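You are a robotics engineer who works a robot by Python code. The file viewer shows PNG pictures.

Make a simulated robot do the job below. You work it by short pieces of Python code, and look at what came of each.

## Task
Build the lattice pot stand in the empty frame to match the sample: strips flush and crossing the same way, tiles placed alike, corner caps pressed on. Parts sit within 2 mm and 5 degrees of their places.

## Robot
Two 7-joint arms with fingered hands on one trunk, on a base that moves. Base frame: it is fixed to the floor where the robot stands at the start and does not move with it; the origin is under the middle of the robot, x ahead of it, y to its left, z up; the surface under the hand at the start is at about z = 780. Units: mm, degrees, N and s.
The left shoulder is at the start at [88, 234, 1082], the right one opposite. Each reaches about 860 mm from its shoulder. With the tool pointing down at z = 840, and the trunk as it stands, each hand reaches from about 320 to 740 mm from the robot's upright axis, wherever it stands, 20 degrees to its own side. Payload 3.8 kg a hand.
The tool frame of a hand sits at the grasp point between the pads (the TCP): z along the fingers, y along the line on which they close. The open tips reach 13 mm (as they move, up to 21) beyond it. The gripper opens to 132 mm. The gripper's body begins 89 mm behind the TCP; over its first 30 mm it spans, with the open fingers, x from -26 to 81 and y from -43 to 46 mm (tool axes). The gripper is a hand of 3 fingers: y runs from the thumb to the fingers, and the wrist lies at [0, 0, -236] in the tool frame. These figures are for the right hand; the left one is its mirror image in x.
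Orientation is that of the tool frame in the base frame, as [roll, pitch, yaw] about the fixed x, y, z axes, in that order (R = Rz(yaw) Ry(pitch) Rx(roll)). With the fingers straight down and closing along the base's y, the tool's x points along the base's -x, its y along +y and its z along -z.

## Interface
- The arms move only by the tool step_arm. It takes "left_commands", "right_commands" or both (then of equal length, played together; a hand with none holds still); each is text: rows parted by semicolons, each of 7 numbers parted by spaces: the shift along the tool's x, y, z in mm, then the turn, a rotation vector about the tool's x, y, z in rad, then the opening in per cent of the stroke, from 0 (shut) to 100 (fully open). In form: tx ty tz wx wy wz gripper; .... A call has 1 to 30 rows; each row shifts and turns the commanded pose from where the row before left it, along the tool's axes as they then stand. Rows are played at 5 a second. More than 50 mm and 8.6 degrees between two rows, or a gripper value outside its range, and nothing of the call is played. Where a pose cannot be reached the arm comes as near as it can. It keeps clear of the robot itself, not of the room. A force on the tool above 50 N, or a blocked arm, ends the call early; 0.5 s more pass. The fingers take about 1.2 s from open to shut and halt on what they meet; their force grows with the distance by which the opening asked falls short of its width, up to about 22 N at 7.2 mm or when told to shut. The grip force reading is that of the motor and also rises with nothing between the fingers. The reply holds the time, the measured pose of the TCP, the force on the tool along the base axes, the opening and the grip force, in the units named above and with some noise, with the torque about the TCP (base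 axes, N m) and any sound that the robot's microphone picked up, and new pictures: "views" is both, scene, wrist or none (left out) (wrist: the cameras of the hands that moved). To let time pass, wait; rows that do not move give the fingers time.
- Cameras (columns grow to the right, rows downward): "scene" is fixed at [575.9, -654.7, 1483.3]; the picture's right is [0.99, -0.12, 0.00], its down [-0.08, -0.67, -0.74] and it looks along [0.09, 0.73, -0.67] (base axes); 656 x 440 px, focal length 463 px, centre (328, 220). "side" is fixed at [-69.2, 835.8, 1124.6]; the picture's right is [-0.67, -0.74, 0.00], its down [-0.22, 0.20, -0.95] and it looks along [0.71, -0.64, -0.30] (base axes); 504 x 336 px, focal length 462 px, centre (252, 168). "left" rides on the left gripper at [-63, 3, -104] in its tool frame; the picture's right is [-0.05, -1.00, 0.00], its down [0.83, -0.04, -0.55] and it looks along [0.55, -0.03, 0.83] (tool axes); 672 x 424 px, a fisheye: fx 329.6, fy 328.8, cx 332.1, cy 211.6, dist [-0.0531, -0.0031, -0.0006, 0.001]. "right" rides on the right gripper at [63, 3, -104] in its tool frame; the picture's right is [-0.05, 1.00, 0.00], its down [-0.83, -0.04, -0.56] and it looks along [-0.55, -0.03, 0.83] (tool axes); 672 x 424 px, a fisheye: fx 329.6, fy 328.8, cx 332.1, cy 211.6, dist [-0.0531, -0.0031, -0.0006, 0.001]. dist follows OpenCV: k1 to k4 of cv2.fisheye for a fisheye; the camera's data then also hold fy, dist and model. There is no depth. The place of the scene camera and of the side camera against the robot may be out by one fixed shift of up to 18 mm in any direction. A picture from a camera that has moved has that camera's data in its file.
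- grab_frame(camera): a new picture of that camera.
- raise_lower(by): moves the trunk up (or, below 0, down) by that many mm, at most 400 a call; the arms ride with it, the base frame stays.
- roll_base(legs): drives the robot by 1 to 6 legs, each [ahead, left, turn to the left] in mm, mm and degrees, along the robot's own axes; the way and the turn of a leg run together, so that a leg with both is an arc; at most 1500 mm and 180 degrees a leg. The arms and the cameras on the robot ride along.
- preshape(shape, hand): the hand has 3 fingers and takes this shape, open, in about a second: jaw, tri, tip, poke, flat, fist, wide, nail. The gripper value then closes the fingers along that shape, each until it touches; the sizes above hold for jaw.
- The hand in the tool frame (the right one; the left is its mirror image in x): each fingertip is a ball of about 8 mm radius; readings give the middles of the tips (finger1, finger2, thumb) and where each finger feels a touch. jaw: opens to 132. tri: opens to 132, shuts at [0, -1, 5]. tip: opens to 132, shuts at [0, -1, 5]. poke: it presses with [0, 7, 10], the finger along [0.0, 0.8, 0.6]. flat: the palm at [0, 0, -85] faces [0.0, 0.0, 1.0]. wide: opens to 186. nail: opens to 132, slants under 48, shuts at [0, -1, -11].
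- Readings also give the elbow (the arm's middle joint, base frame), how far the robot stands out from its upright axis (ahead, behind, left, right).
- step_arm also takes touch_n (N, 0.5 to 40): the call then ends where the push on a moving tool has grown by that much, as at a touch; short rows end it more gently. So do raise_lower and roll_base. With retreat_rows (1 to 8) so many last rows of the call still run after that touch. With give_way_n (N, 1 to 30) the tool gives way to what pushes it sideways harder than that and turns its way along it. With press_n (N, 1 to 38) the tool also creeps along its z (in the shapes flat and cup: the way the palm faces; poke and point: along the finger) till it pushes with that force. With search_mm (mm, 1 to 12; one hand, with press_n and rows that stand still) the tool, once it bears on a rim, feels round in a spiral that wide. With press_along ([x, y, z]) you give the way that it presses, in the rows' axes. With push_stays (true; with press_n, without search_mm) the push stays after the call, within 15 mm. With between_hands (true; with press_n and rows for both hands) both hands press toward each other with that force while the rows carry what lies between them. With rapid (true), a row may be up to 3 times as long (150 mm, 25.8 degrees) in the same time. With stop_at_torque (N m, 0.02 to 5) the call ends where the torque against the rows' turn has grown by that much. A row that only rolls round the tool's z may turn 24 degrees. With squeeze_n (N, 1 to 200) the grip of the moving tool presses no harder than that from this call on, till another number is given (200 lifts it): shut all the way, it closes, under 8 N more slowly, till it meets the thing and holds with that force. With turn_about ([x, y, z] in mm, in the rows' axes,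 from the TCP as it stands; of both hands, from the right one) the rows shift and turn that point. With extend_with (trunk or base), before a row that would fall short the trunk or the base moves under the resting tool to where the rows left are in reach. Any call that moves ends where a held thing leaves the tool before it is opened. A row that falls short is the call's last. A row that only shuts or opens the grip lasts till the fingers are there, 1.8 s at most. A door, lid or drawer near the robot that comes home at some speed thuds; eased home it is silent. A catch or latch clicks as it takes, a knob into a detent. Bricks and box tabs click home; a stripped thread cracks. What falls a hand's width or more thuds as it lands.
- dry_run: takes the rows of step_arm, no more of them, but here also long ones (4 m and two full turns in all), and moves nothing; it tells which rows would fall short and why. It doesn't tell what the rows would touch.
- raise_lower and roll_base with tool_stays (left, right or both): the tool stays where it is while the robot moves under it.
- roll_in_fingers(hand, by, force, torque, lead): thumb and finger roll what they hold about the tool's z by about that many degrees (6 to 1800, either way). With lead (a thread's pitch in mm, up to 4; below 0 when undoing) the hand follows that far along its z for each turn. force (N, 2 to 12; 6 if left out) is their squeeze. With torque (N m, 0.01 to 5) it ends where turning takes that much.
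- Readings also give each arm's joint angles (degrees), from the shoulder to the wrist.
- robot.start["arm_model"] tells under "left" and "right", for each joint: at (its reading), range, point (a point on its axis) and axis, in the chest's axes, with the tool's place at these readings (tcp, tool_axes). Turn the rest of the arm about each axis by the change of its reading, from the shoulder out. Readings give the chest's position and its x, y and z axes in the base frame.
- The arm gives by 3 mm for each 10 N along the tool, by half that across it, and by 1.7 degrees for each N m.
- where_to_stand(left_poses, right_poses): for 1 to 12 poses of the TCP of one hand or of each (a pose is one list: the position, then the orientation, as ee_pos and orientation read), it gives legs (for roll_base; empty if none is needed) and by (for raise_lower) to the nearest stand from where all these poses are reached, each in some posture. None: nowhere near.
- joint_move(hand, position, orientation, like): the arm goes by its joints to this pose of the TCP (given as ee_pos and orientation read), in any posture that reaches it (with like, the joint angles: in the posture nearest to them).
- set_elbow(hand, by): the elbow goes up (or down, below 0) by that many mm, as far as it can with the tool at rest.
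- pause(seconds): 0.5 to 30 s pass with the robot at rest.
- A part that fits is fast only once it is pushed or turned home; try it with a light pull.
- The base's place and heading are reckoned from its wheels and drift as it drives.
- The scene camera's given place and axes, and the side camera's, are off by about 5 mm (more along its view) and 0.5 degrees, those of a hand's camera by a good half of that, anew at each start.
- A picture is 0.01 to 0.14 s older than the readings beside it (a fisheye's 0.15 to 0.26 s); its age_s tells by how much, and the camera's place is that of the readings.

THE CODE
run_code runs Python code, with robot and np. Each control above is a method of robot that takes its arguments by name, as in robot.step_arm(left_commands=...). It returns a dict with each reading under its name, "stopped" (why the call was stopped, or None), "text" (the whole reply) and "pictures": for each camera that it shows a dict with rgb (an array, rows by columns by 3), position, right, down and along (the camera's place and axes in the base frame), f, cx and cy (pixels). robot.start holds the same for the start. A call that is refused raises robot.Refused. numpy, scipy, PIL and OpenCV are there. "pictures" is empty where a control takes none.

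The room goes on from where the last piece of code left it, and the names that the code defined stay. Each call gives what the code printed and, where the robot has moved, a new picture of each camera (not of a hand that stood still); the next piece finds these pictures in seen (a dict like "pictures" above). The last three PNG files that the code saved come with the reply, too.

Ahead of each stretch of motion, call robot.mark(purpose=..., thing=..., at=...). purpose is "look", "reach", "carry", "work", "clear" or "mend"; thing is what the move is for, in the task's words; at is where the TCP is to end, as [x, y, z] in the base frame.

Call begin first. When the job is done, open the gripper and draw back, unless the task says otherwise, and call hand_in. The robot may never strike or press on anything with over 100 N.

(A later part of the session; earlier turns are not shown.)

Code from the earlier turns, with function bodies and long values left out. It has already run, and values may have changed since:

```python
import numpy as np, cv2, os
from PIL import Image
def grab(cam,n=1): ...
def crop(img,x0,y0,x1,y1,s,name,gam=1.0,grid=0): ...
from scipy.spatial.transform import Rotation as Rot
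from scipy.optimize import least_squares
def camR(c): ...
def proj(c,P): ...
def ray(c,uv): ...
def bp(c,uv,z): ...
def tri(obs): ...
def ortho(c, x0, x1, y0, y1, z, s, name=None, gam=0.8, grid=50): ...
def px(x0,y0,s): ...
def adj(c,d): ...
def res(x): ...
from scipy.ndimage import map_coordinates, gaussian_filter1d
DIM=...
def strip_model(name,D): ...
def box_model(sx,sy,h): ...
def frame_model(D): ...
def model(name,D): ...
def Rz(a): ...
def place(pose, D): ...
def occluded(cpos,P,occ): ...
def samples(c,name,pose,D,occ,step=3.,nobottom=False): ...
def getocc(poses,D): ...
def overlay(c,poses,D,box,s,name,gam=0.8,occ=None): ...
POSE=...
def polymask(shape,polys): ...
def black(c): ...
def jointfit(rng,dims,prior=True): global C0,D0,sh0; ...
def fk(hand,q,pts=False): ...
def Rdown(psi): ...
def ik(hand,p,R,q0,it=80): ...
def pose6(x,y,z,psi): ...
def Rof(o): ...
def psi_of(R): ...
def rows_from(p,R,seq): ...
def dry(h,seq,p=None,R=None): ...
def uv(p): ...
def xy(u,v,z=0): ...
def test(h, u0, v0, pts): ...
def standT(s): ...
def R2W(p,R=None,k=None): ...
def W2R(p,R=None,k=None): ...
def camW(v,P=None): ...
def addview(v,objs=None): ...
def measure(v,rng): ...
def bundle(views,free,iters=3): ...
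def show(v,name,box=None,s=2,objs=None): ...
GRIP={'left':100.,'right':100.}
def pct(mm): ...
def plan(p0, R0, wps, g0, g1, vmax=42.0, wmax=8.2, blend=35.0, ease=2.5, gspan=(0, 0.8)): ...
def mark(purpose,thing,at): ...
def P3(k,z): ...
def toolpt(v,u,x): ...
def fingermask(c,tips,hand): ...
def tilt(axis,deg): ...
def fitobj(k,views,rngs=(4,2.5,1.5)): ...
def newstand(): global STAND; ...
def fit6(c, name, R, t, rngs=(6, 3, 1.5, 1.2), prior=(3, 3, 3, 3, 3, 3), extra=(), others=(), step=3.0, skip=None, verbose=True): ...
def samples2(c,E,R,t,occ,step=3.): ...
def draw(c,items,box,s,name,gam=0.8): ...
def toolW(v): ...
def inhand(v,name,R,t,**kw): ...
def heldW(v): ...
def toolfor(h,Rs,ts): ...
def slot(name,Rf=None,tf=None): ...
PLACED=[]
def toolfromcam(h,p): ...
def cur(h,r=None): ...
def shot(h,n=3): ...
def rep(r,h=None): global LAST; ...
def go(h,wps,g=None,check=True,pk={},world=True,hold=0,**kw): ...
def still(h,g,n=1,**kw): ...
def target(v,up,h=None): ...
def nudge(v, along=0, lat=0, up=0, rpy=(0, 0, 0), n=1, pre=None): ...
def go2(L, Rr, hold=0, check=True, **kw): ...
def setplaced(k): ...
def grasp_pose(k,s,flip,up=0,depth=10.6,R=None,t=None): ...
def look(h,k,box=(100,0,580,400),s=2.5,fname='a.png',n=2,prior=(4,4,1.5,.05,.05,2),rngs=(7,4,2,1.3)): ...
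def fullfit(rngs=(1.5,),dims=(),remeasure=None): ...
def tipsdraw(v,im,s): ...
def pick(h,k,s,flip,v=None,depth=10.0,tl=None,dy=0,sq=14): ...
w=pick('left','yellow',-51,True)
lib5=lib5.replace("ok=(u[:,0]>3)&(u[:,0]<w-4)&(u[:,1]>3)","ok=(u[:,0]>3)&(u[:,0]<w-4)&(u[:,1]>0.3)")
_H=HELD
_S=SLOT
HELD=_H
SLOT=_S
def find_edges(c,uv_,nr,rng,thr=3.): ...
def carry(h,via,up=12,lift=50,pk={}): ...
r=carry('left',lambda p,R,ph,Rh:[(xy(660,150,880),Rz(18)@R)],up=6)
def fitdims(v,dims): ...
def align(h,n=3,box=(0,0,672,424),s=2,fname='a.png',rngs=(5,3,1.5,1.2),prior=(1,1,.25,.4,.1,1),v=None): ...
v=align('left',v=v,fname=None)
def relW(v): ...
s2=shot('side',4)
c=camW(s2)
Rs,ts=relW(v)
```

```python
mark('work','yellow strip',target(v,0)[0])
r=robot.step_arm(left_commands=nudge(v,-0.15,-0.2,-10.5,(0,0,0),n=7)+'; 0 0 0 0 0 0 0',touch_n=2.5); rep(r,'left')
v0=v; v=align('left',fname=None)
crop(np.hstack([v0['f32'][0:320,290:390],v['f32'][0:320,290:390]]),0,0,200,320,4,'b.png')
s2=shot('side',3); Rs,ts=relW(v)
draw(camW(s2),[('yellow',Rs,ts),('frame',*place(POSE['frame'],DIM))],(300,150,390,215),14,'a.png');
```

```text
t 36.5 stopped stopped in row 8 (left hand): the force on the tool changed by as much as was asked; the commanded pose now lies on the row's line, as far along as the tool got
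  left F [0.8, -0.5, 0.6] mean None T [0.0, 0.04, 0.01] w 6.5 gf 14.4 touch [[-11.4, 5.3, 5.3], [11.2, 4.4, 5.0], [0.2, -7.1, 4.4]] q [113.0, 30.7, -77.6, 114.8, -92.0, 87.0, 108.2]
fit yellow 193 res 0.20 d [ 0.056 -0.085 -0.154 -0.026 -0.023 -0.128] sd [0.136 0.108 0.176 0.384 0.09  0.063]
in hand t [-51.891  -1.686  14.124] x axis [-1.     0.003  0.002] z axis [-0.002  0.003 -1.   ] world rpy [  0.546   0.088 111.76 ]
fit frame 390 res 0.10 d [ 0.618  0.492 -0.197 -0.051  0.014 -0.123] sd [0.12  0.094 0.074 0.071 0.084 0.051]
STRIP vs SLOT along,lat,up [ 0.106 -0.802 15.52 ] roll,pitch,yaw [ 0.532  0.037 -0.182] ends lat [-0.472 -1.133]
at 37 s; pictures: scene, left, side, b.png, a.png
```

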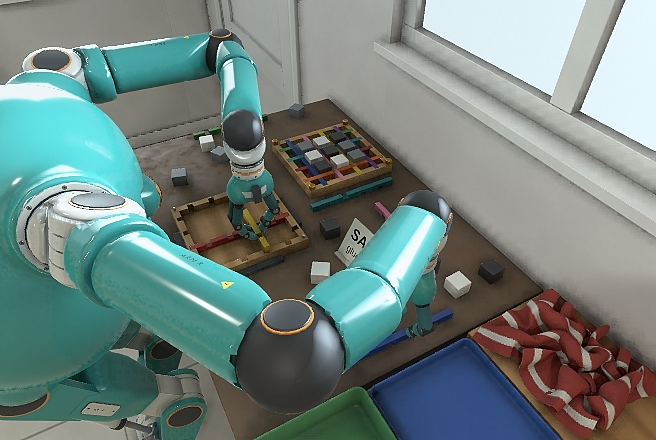

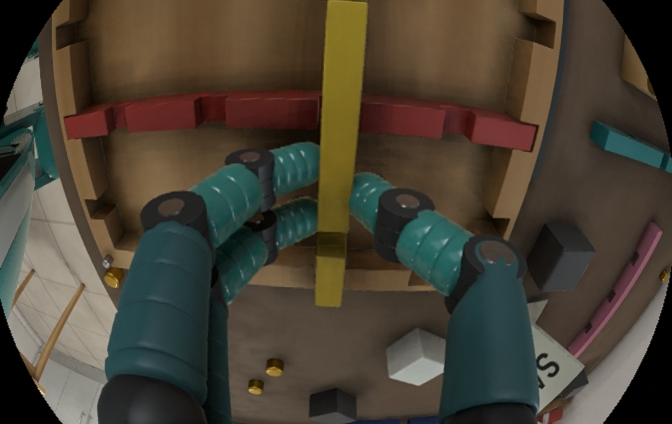

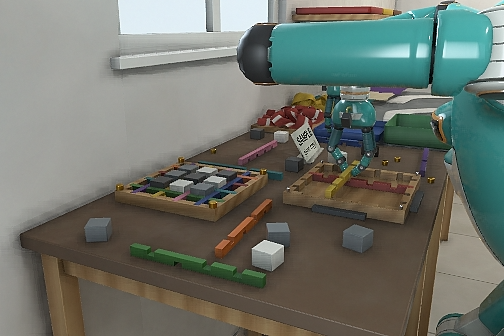

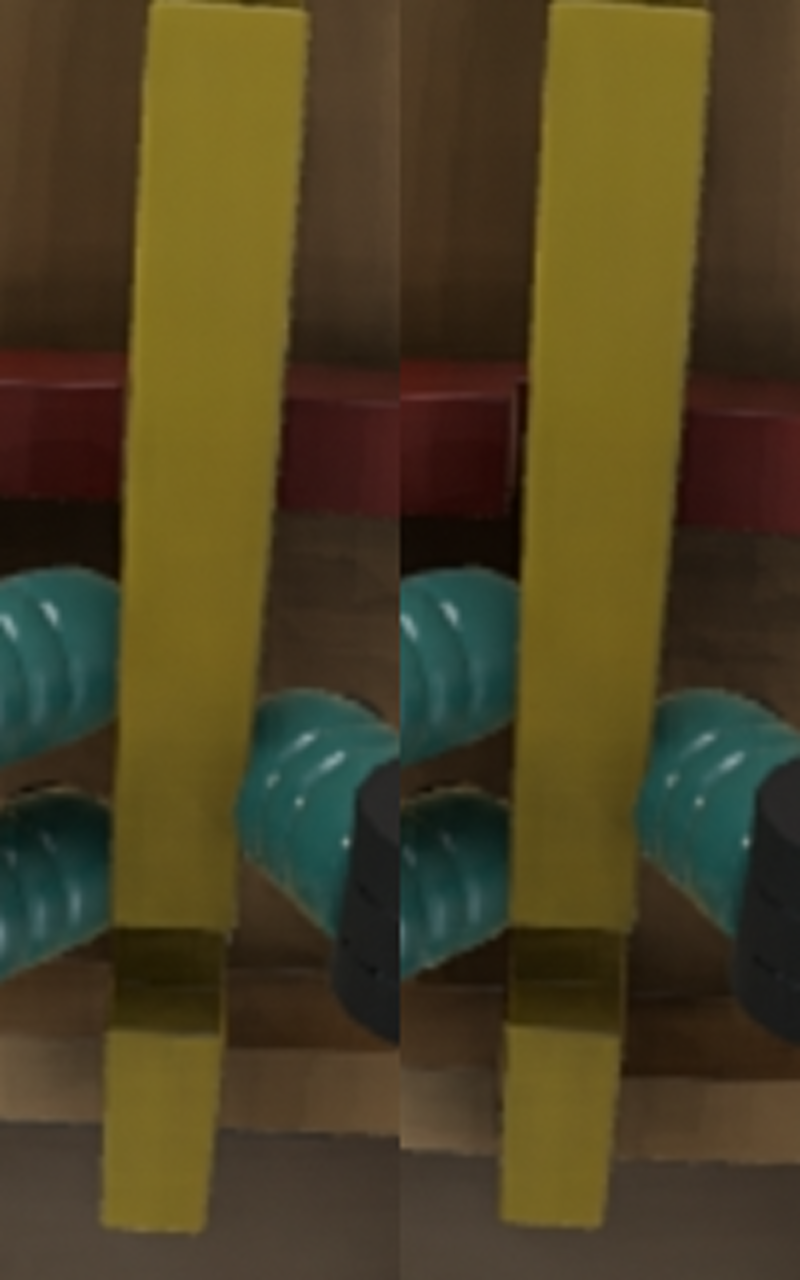

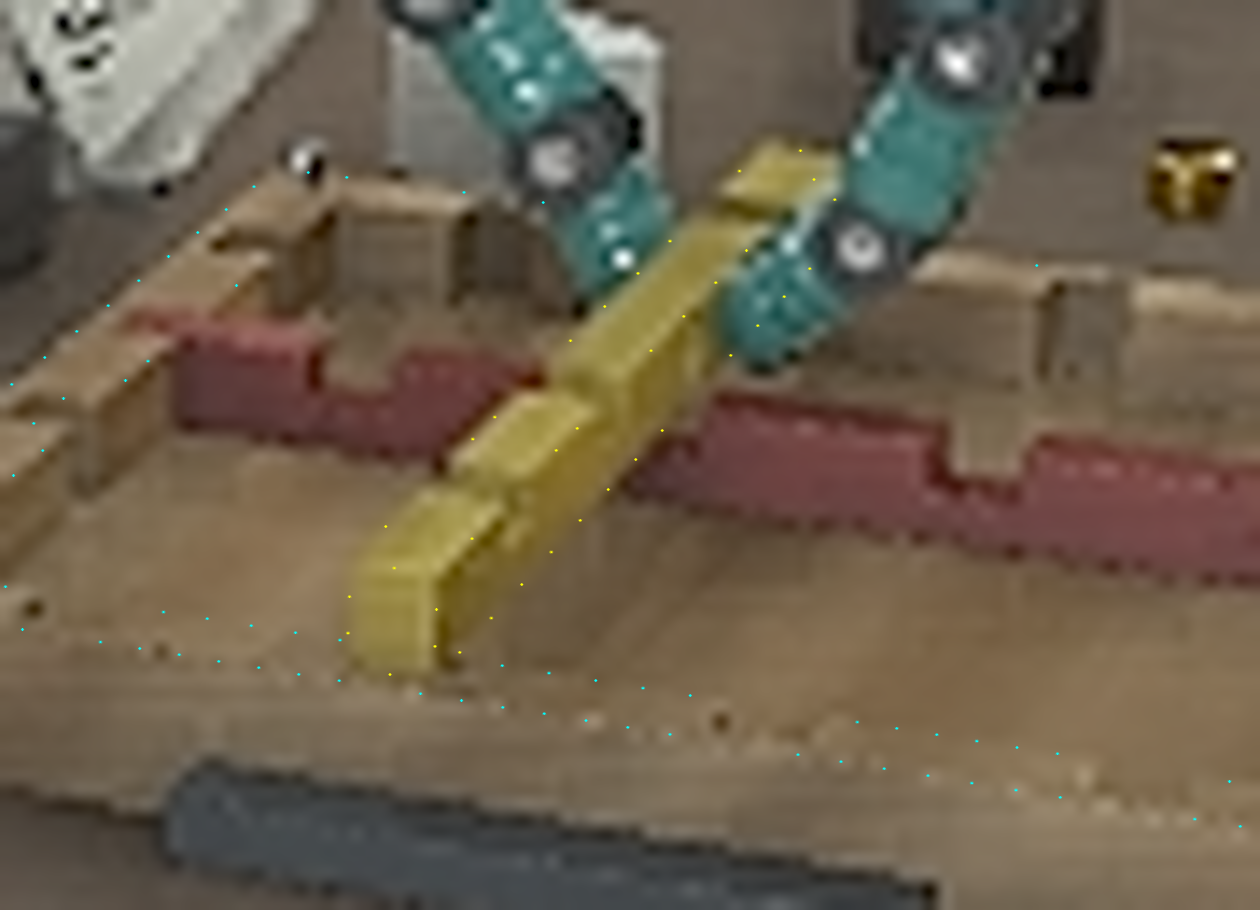

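```python
def slide(v,along=0,lat=0,rpy=(0,0,0),n=4,hold=0,up=0):
    h=v['cam']; Rs,ts,Rf,tf=v['fit']; Rg,tg=slot(HELD[h][0],Rf,tf); p,R=toolW(v); seq=[]
    for i in range(n):
        f=(i+1)/n; dR=Rg@Rot.from_euler('xyz',np.array(rpy)*f,degrees=True).as_matrix()@Rg.T
        seq.append((ts+dR@(p-ts)+Rg@np.array([along,lat,up])*f,dR@R,GRIP[h]))
    return rows_from(p,R,seq+[seq[-1]]*hold)
r=robot.step_arm(left_commands=slide(v,-0.1,1.0,(0,0,0.18),n=5,hold=4),press_n=2.5); rep(r,'left')
v0=v; v=align('left',prior=(1,1,1,1,1,1))
s2=shot('side',3); Rs,ts=relW(v)
draw(camW(s2),[('yellow',Rs,ts),('frame',*place(POSE['frame'],DIM))],(300,150,390,215),14,'b.png');
```

```text
t 38.6 stopped None
  left F [-0.1, -0.4, -0.2] mean [0.0, 0.21, -0.17] T [-0.01, -0.02, 0.0] w 6.4 gf 13.9 touch [[-12.8, 5.4, 4.7], [11.5, 4.3, 5.2], [0.0, -6.8, 4.0]] q [112.3, 30.4, -78.3, 114.8, -93.0, 86.5, 108.4]
fit yellow 198 res 0.19 d [-0.12  -0.121 -0.58  -0.352  0.528  0.016] sd [0.14  0.211 0.445 0.8   0.336 0.063]
in hand t [-51.77   -1.808  14.703] x axis [-1.     0.004  0.011] z axis [-0.011  0.009 -1.   ] world rpy [  0.21    0.657 111.833]
fit frame 413 res 0.11 d [ 0.13   0.897  0.098 -0.053  0.014 -0.064] sd [0.121 0.083 0.071 0.066 0.078 0.048]
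STRIP vs SLOT along,lat,up [-0.245  0.34   8.15 ] roll,pitch,yaw [ 0.197  0.603 -0.169] ends lat [0.646 0.034]
at 39 s; pictures: scene, left, side, a.png, b.png
```

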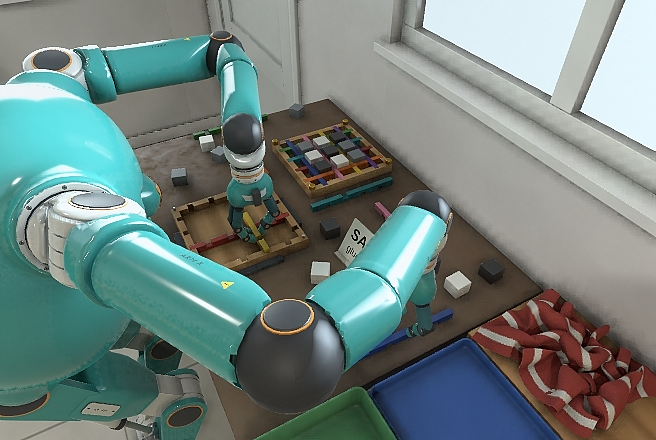

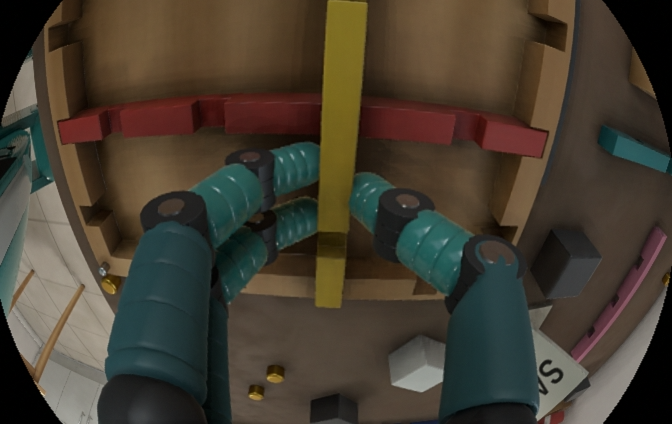

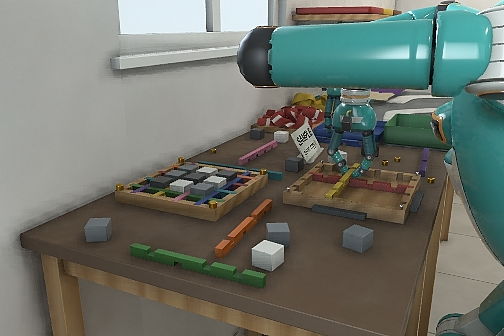

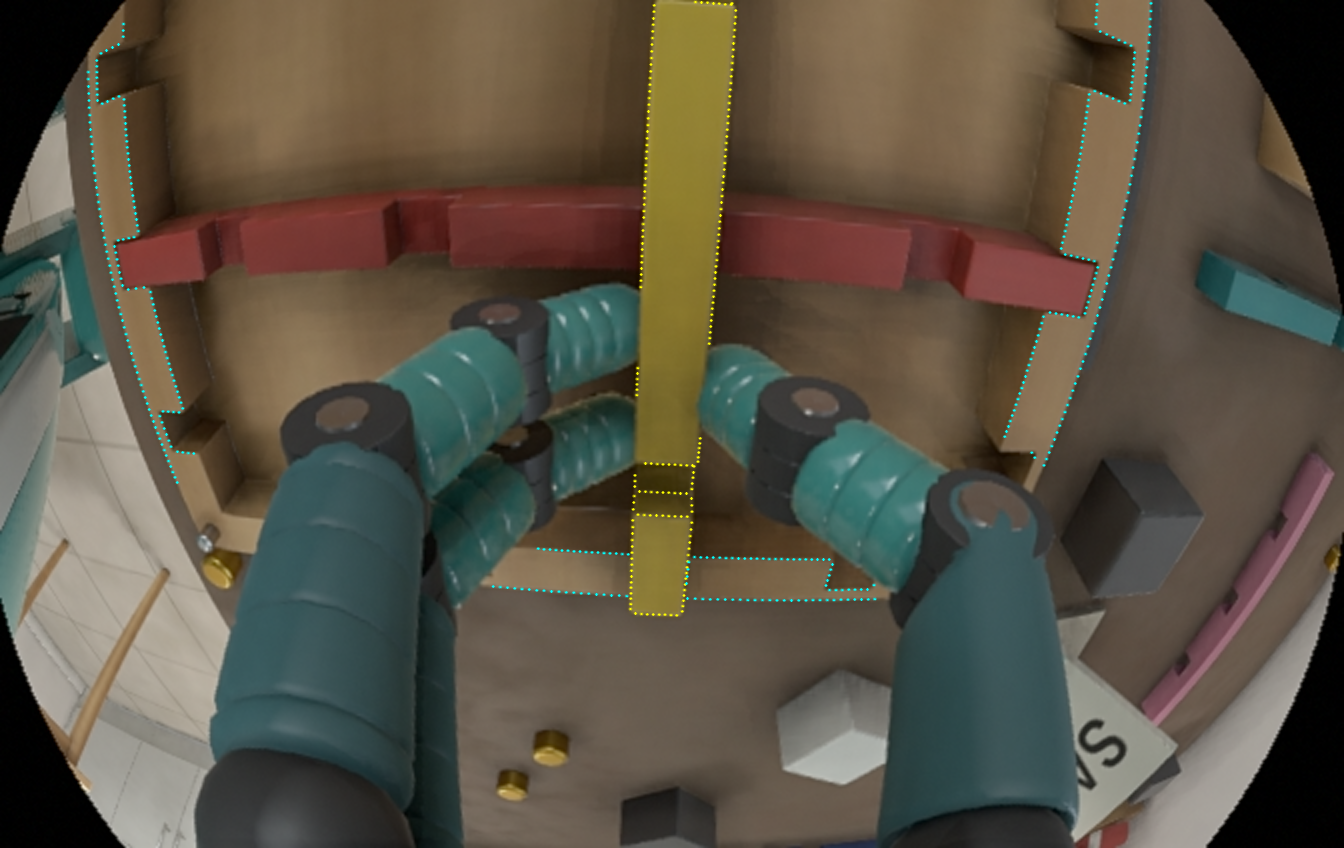

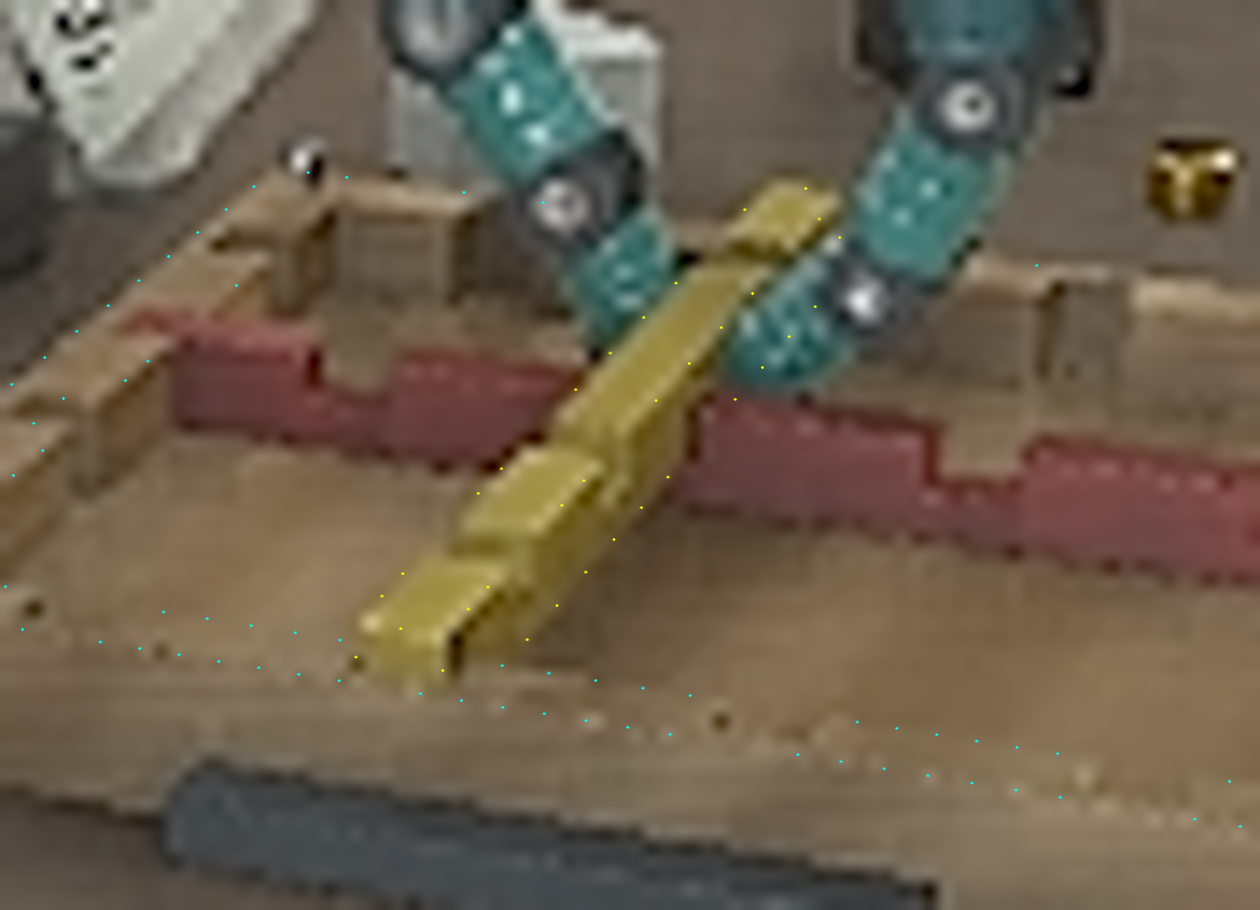

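```python
r=robot.step_arm(left_commands=slide(v,0.1,-0.15,(0,0,0),n=5,up=-9.3,hold=1),touch_n=5); rep(r,'left')
v=align('left',prior=(1,1,1,1,1,1),fname=None)
crop(v['f32'],260,0,420,330,4,'a.png',0.8)
s2=shot('side',3); crop(s2['f32'],280,150,430,225,8,'b.png',0.9)
```

```text
t 39.9 stopped None
  left F [0.3, 0.0, 4.4] mean None T [0.02, -0.03, 0.02] w 6.4 gf 14.1 touch [[-12.4, 4.8, 4.3], [11.0, 5.2, 5.1], [0.0, -7.7, 4.7]] q [111.5, 30.1, -79.0, 114.6, -94.1, 86.0, 108.3]
fit yellow 198 res 0.21 d [ 0.05  -0.044  0.146 -0.254 -0.363  0.067] sd [0.135 0.211 0.452 0.802 0.329 0.064]
in hand t [-51.822  -1.851  14.557] x axis [-1.     0.005  0.004] z axis [-0.004  0.013 -1.   ] world rpy [ -0.018   0.312 111.905]
fit frame 430 res 0.11 d [ 0.378  1.494  1.5   -0.074  0.042 -0.056] sd [0.119 0.084 0.069 0.064 0.069 0.051]
STRIP vs SLOT along,lat,up [-0.438  0.221 -0.693] roll,pitch,yaw [-0.06   0.238 -0.105] ends lat [0.411 0.031]
at 40 s; pictures: scene, left, side, a.png, b.png
```

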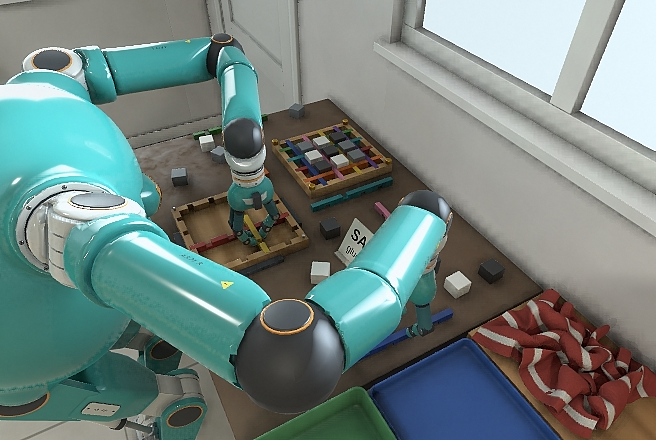

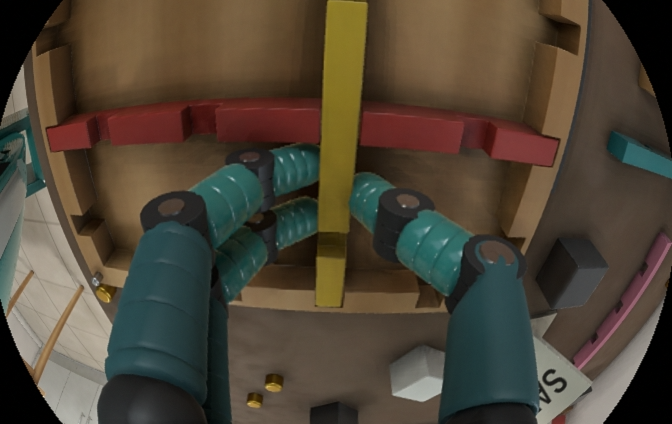

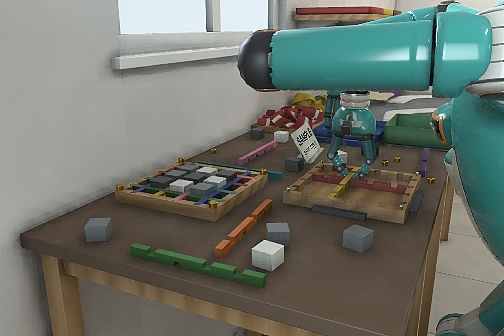

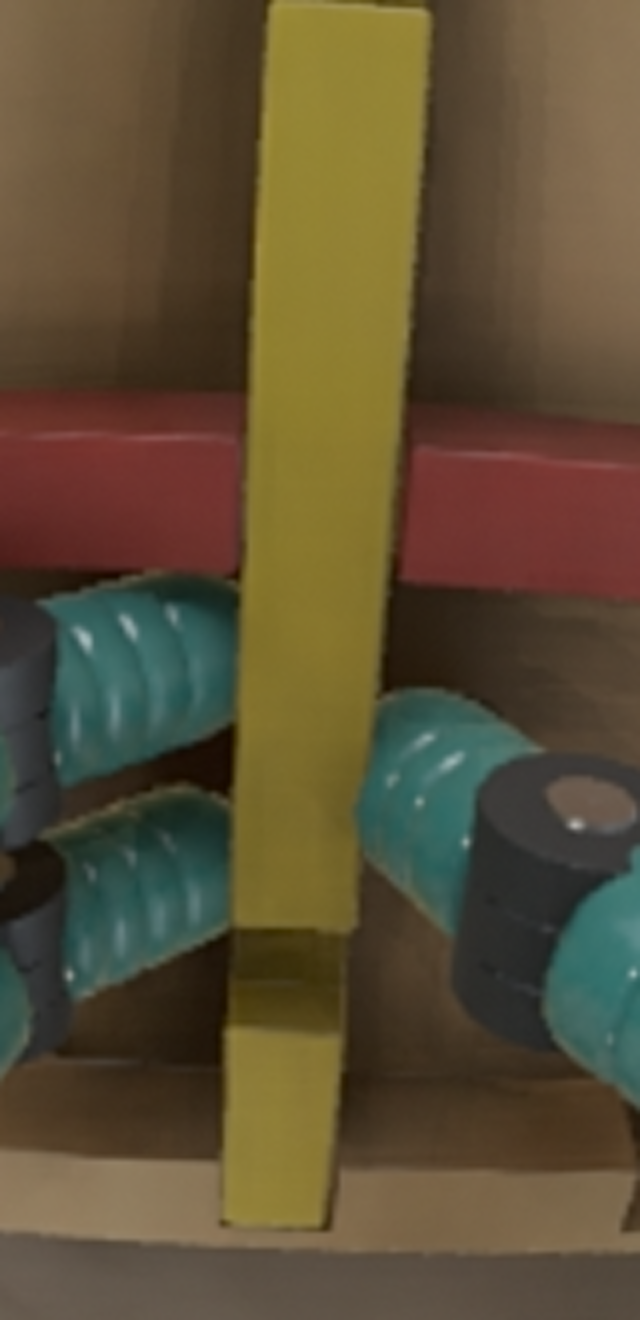

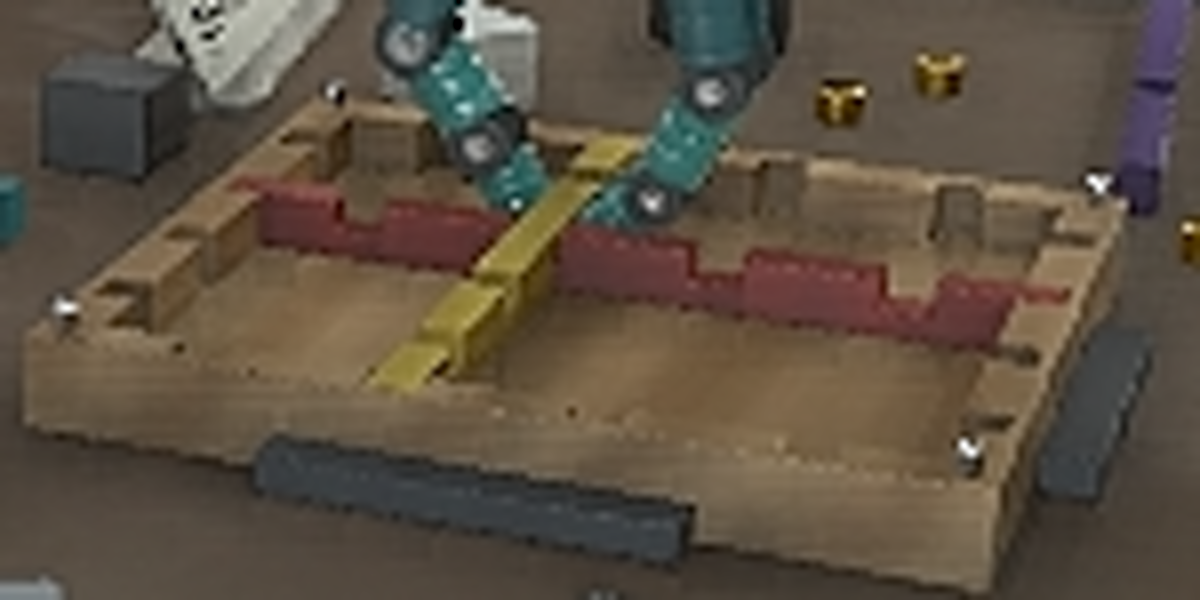

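```python
def release_to(h,k,wps,thing,g=28,g2=None,lift=55,pk={}):
    p,R=R2W(*cur(h)); mark('clear',k,p+[0,0,lift]); still(h,pct(g),1)
    mark('reach',thing,wps[-1][0]-[0,0,30])
    return go(h,[(p+[0,0,lift],R)]+wps,g=pct(g2 or g),hold=1,pk=dict(gspan=(0.3,0.8),**pk))
setplaced('yellow')
pg,Rg=grasp_pose('green',-3,True,up=30)
r=release_to('left','yellow strip',[(pg+[0,0,40],Rg),(pg,Rg)],'green strip',g=24,g2=28)
if r: v=look('left','green')
```

```text
t 41.7 stopped None
  left F [-1.2, 0.0, -0.3] mean [-0.01, -0.04, 0.78] T [0.01, -0.02, 0.03] w 24.3 gf 0.1 touch [None, None, [0.0, -24.9, 14.6]] q [111.6, 30.1, -79.0, 114.6, -94.1, 86.1, 108.3]
t 45.2 stopped None
  left F [-0.7, 0.1, 0.1] mean None T [0.02, 0.03, -0.01] w 26.7 gf 0.0 touch None q [86.1, 100.9, -68.6, 111.7, -83.1, 74.9, -56.1]
  rows 16 uvz [583.1 321.5 822.3] psi 202.8 err [-0.54  0.9  -3.28] [0.17 0.   0.03]
fit green 259 res 0.20 d [ 0.432 -0.609 -0.295  0.    -0.001  0.121] sd [0.151 0.045 0.242 0.05  0.049 0.056]
at 45 s; pictures: scene, left, side, a.png
```

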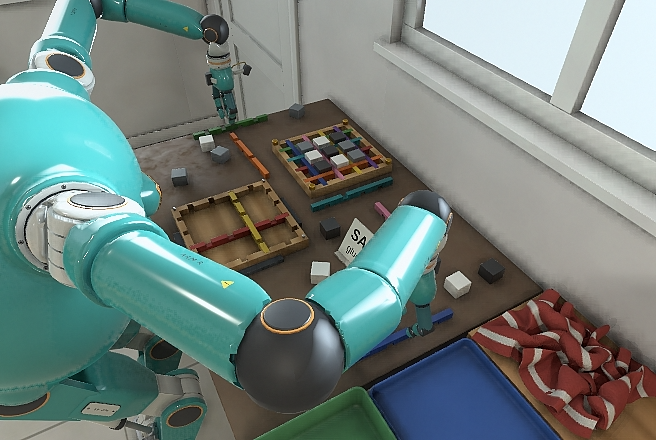

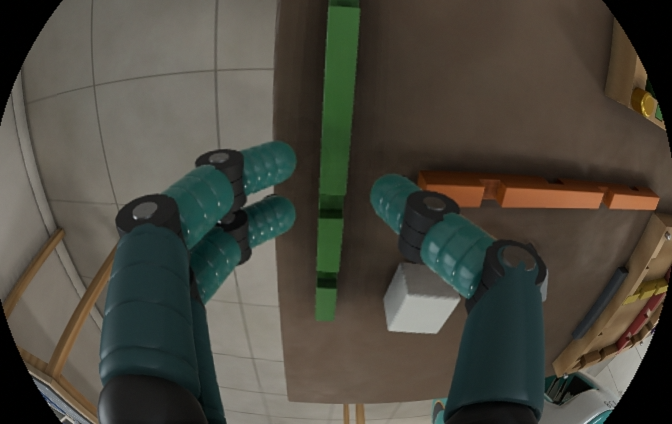

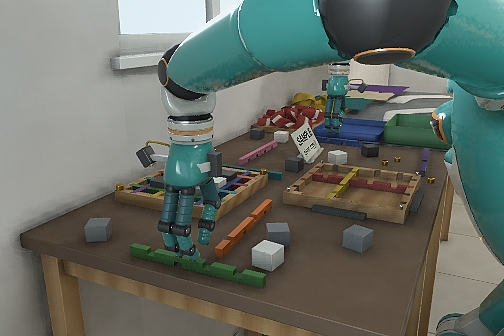

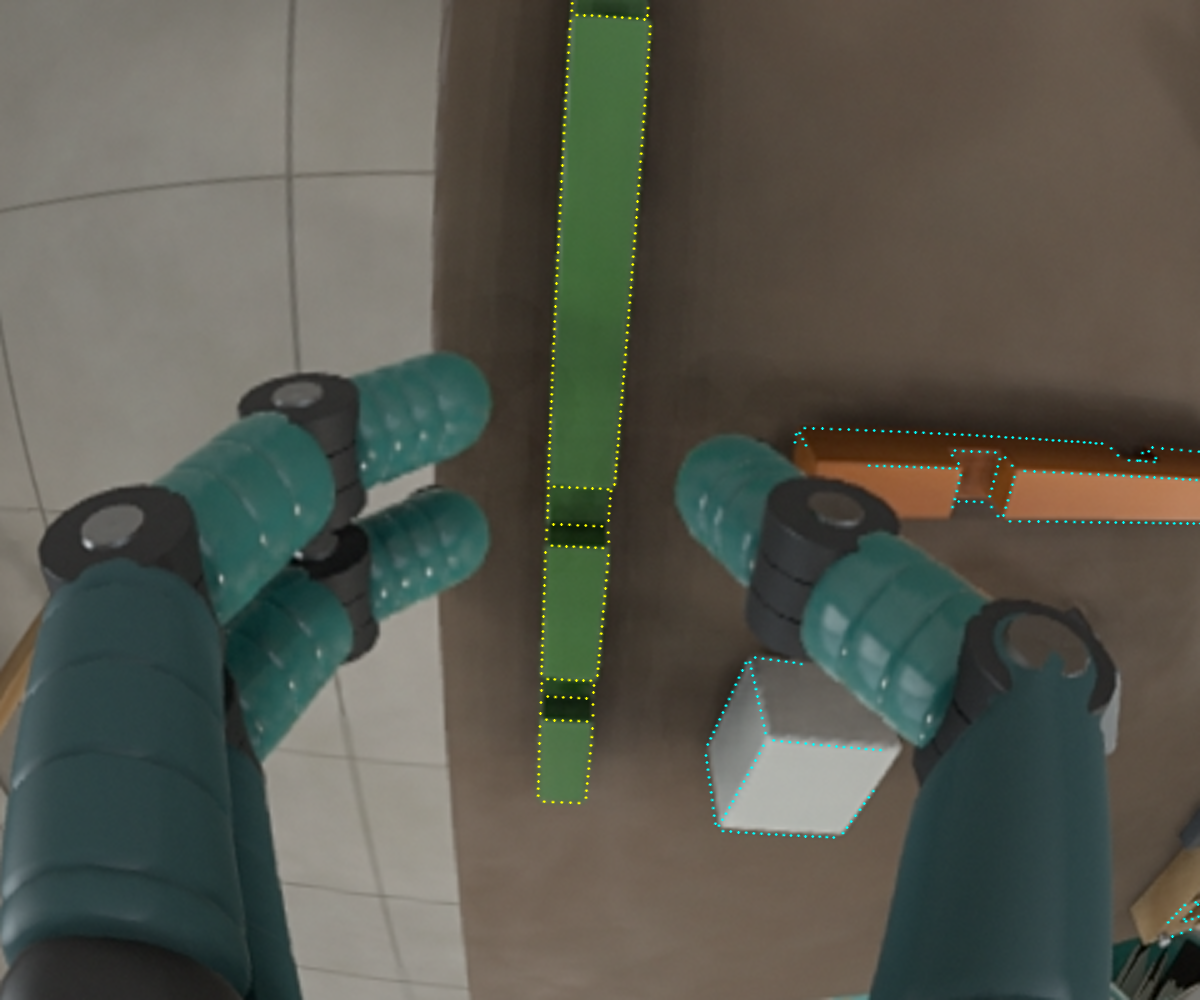

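```python
def pick(h,k,s,flip,v=None,depth=10.8,tl=None,dy=0,sq=14):
    v=v or look(h,k,fname=None)
    R,t=v['obj']; pg,Rg=grasp_pose(k,s,flip,depth=depth,R=R,t=t)
    if tl is not None:
        ball=pg-[0,0,4.8]; Rg=tl@Rg; pg=ball-Rg[:,2]*4.8
    pg=pg+Rg[:,1]*(dy+(0.9 if h=='left' else 0))
    mark('reach',k+' strip',pg)
    r=go(h,[(pg,Rg)],pk=dict(vmax=12,ease=1.5),touch_n=4)
    if r is None or r['stopped']: return None
    r=still(h,0,2,squeeze_n=sq)
    w=shot(h,3); Rs,ts=inhand(w,k,R,t,rngs=(9,6,3,1.5,1.2),prior=(3,3,3,.7,.08,2))
    draw(camW(w),[(k,Rs,ts)],(220,0,440,400),2,'b.png')
    ok=5<r[h+'_grip_width']<11 and all(x is not None for x in r[h+'_touch'])
    return w if ok else None
w=pick('left','green',-3,True,v=v)
if w:
    r=carry('left',lambda p,R,ph,Rh:[(xy(530,200,865),R)],up=5)
    if r: v=align('left')
```

```text
t 46.7 stopped None
  left F [-0.2, 0.6, 0.1] mean None T [0.01, -0.03, -0.02] w 26.7 gf 0.1 touch None q [83.5, 99.3, -69.7, 111.3, -85.4, 71.6, -55.3]
  rows 3 uvz [582.6 320.3 797.3] psi 202.8 err [-0.84 -0.78  1.8 ] [ 0.19 -0.1  -0.1 ]
t 48.2 stopped None
  left F [-0.5, -0.5, -0.4] mean [-0.06, -0.07, -0.01] T [-0.01, -0.01, 0.03] w 8.8 gf 13.7 touch [[-11.9, 5.0, 5.1], [11.8, 5.6, 5.5], [0.5, -6.5, 4.3]] q [83.5, 99.3, -69.7, 111.3, -85.5, 71.6, -55.3]
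fit green 241 res 0.19 d [-0.5   -1.201  3.269 -0.128  0.016 -0.212] sd [0.119 0.157 0.179 0.612 0.075 0.047]
in hand t [-3.625 -1.818 14.131] x axis [-1.    -0.002  0.003] z axis [-0.003  0.005 -1.   ] world rpy [-0.128  0.015 22.678]
t 51.2 stopped None
  left F [0.0, -0.2, 0.1] mean [0.23, 0.37, -0.66] T [-0.02, 0.04, 0.03] w 8.7 gf 14.0 touch [[-12.1, 5.0, 4.6], [11.9, 5.3, 4.7], [0.3, -6.7, 3.9]] q [104.7, 51.9, -73.0, 137.5, -93.7, 89.2, 19.3]
  rows 14 uvz [453.8 -14.1 822.1] psi 202.4 err [ 2.02 -1.69 -0.41] [-0.43 -0.06  0.24]
fit green 242 res 0.24 d [ 0.217 -0.134 -0.074 -0.013  0.03  -0.055] sd [0.121 0.102 0.15  0.378 0.089 0.049]
in hand t [-3.841 -1.953 14.205] x axis [-1.    -0.003  0.004] z axis [-0.004  0.005 -1.   ] world rpy [-0.437  0.136 22.251]
fit frame 425 res 0.14 d [-1.127 -1.57   0.606 -0.121  0.073 -0.13 ] sd [0.1   0.059 0.1   0.065 0.068 0.044]
STRIP vs SLOT along,lat,up [ 2.352 -1.03  19.168] roll,pitch,yaw [-0.316  0.062  0.316] ends lat [-1.604 -0.457]
at 51 s; pictures: scene, left, side, b.png, a.png
```

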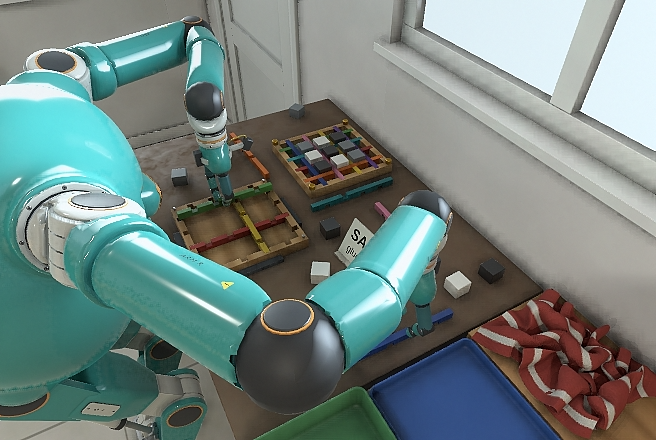

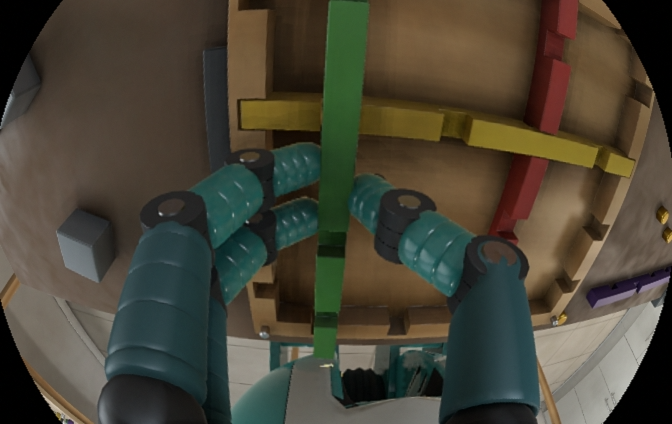

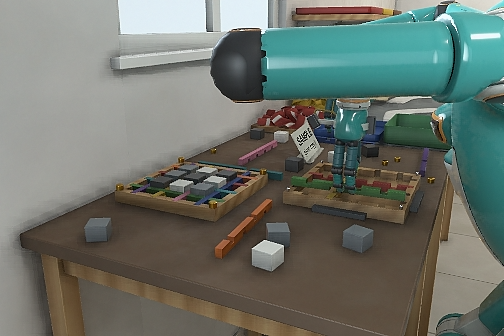

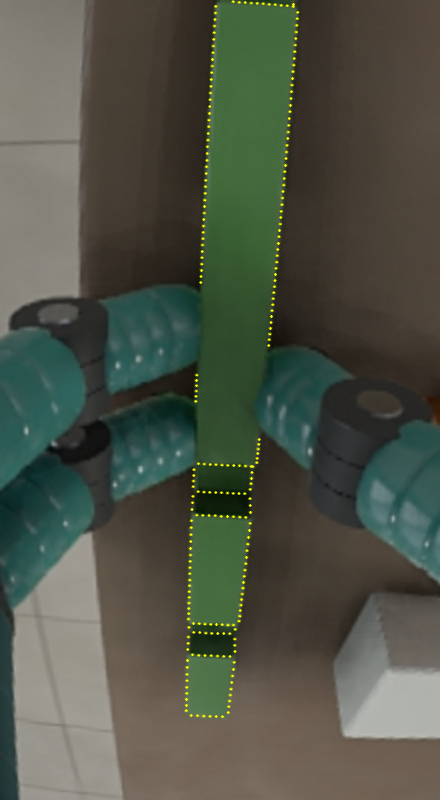

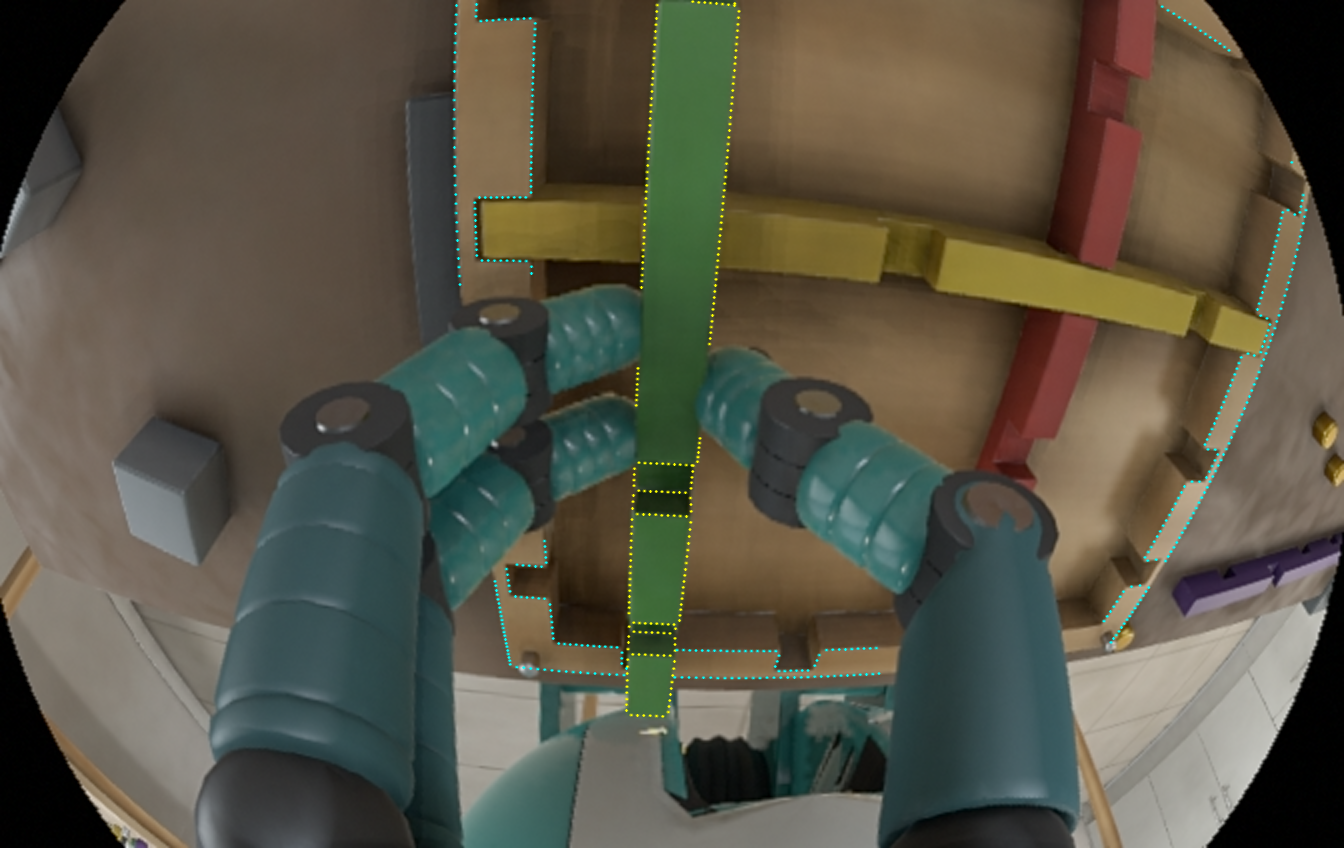

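```python
def torim(v,gain=0.9,up=15.4,**kw):
    h=v['cam']; d,e=v['d'],v['e']
    mark('work',HELD[h][0]+' strip',target(v,0)[0])
    r=robot.step_arm(**{h+'_commands':slide(v,-gain*d[0],-gain*d[1],(0,0,-gain*e[2]),n=3,up=up-d[2],hold=2)},touch_n=3); rep(r,h)
    return align(h,**kw)
v=torim(v,fname=None)
```

```text
t 52.4 stopped None
  left F [0.1, -0.1, -0.4] mean [0.02, -0.16, -0.37] T [0.01, -0.03, 0.01] w 8.7 gf 13.6 touch [[-12.2, 4.5, 4.9], [11.7, 4.5, 5.3], [-0.2, -6.8, 3.8]] q [105.1, 52.1, -74.2, 137.9, -94.2, 88.2, 19.6]
fit green 242 res 0.22 d [-0.006 -0.002 -0.048 -0.03   0.02   0.001] sd [0.121 0.102 0.151 0.378 0.089 0.048]
in hand t [-3.834 -1.955 14.253] x axis [-1.    -0.003  0.004] z axis [-0.004  0.005 -1.   ] world rpy [-0.409  0.163 22.328]
fit frame 416 res 0.15 d [ 0.472  0.079  1.473  0.038  0.09  -0.023] sd [0.105 0.057 0.102 0.063 0.07  0.045]
STRIP vs SLOT along,lat,up [ 0.426 -0.227 16.255] roll,pitch,yaw [-0.448  0.074  0.286] ends lat [-0.746  0.291]
at 52 s; pictures: scene, side
```

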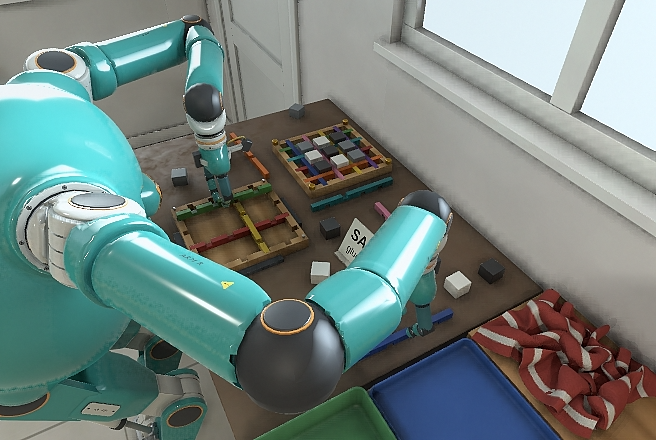

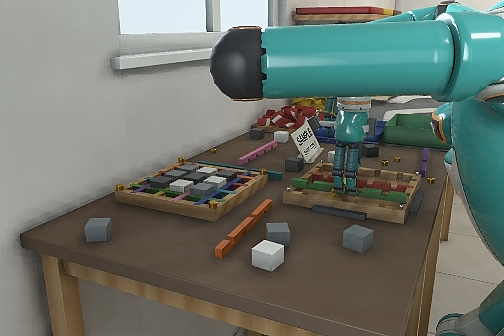

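```python
def enter(v,gain=1.0,hold=3,n=4,press=2.5,extra=(0,0,0),**kw):
    h=v['cam']; d,e=v['d'],v['e']
    r=robot.step_arm(**{h+'_commands':slide(v,-gain*d[0]+extra[0],-gain*d[1]+extra[1],(0,0,-gain*e[2]+extra[2]),n=n,hold=hold)},press_n=press); rep(r,h)
    return align(h,prior=(1,1,.7,1,.6,1),**kw)
v=enter(v)
```

```text
t 54.1 stopped None
  left F [-0.5, -0.1, -0.1] mean [-0.26, 0.29, -0.3] T [0.01, 0.02, -0.02] w 8.7 gf 14.1 touch [[-12.0, 5.0, 5.1], [11.9, 4.8, 4.8], [0.3, -7.2, 4.1]] q [104.3, 52.0, -74.9, 138.0, -95.4, 88.0, 19.1]
fit green 247 res 0.21 d [-0.032 -0.079 -0.065 -0.272  0.25   0.024] sd [0.135 0.19  0.225 0.75  0.199 0.048]
in hand t [-3.801 -2.034 14.318] x axis [-1.    -0.002  0.008] z axis [-0.008  0.01  -1.   ] world rpy [-0.725  0.476 21.767]
fit frame 403 res 0.15 d [ 0.004 -0.994  0.311 -0.026  0.146 -0.135] sd [0.111 0.056 0.101 0.06  0.07  0.045]
STRIP vs SLOT along,lat,up [-0.136  0.437 10.7  ] roll,pitch,yaw [-0.698  0.33  -0.164] ends lat [0.734 0.139]
at 54 s; pictures: scene, left, side, a.png
```

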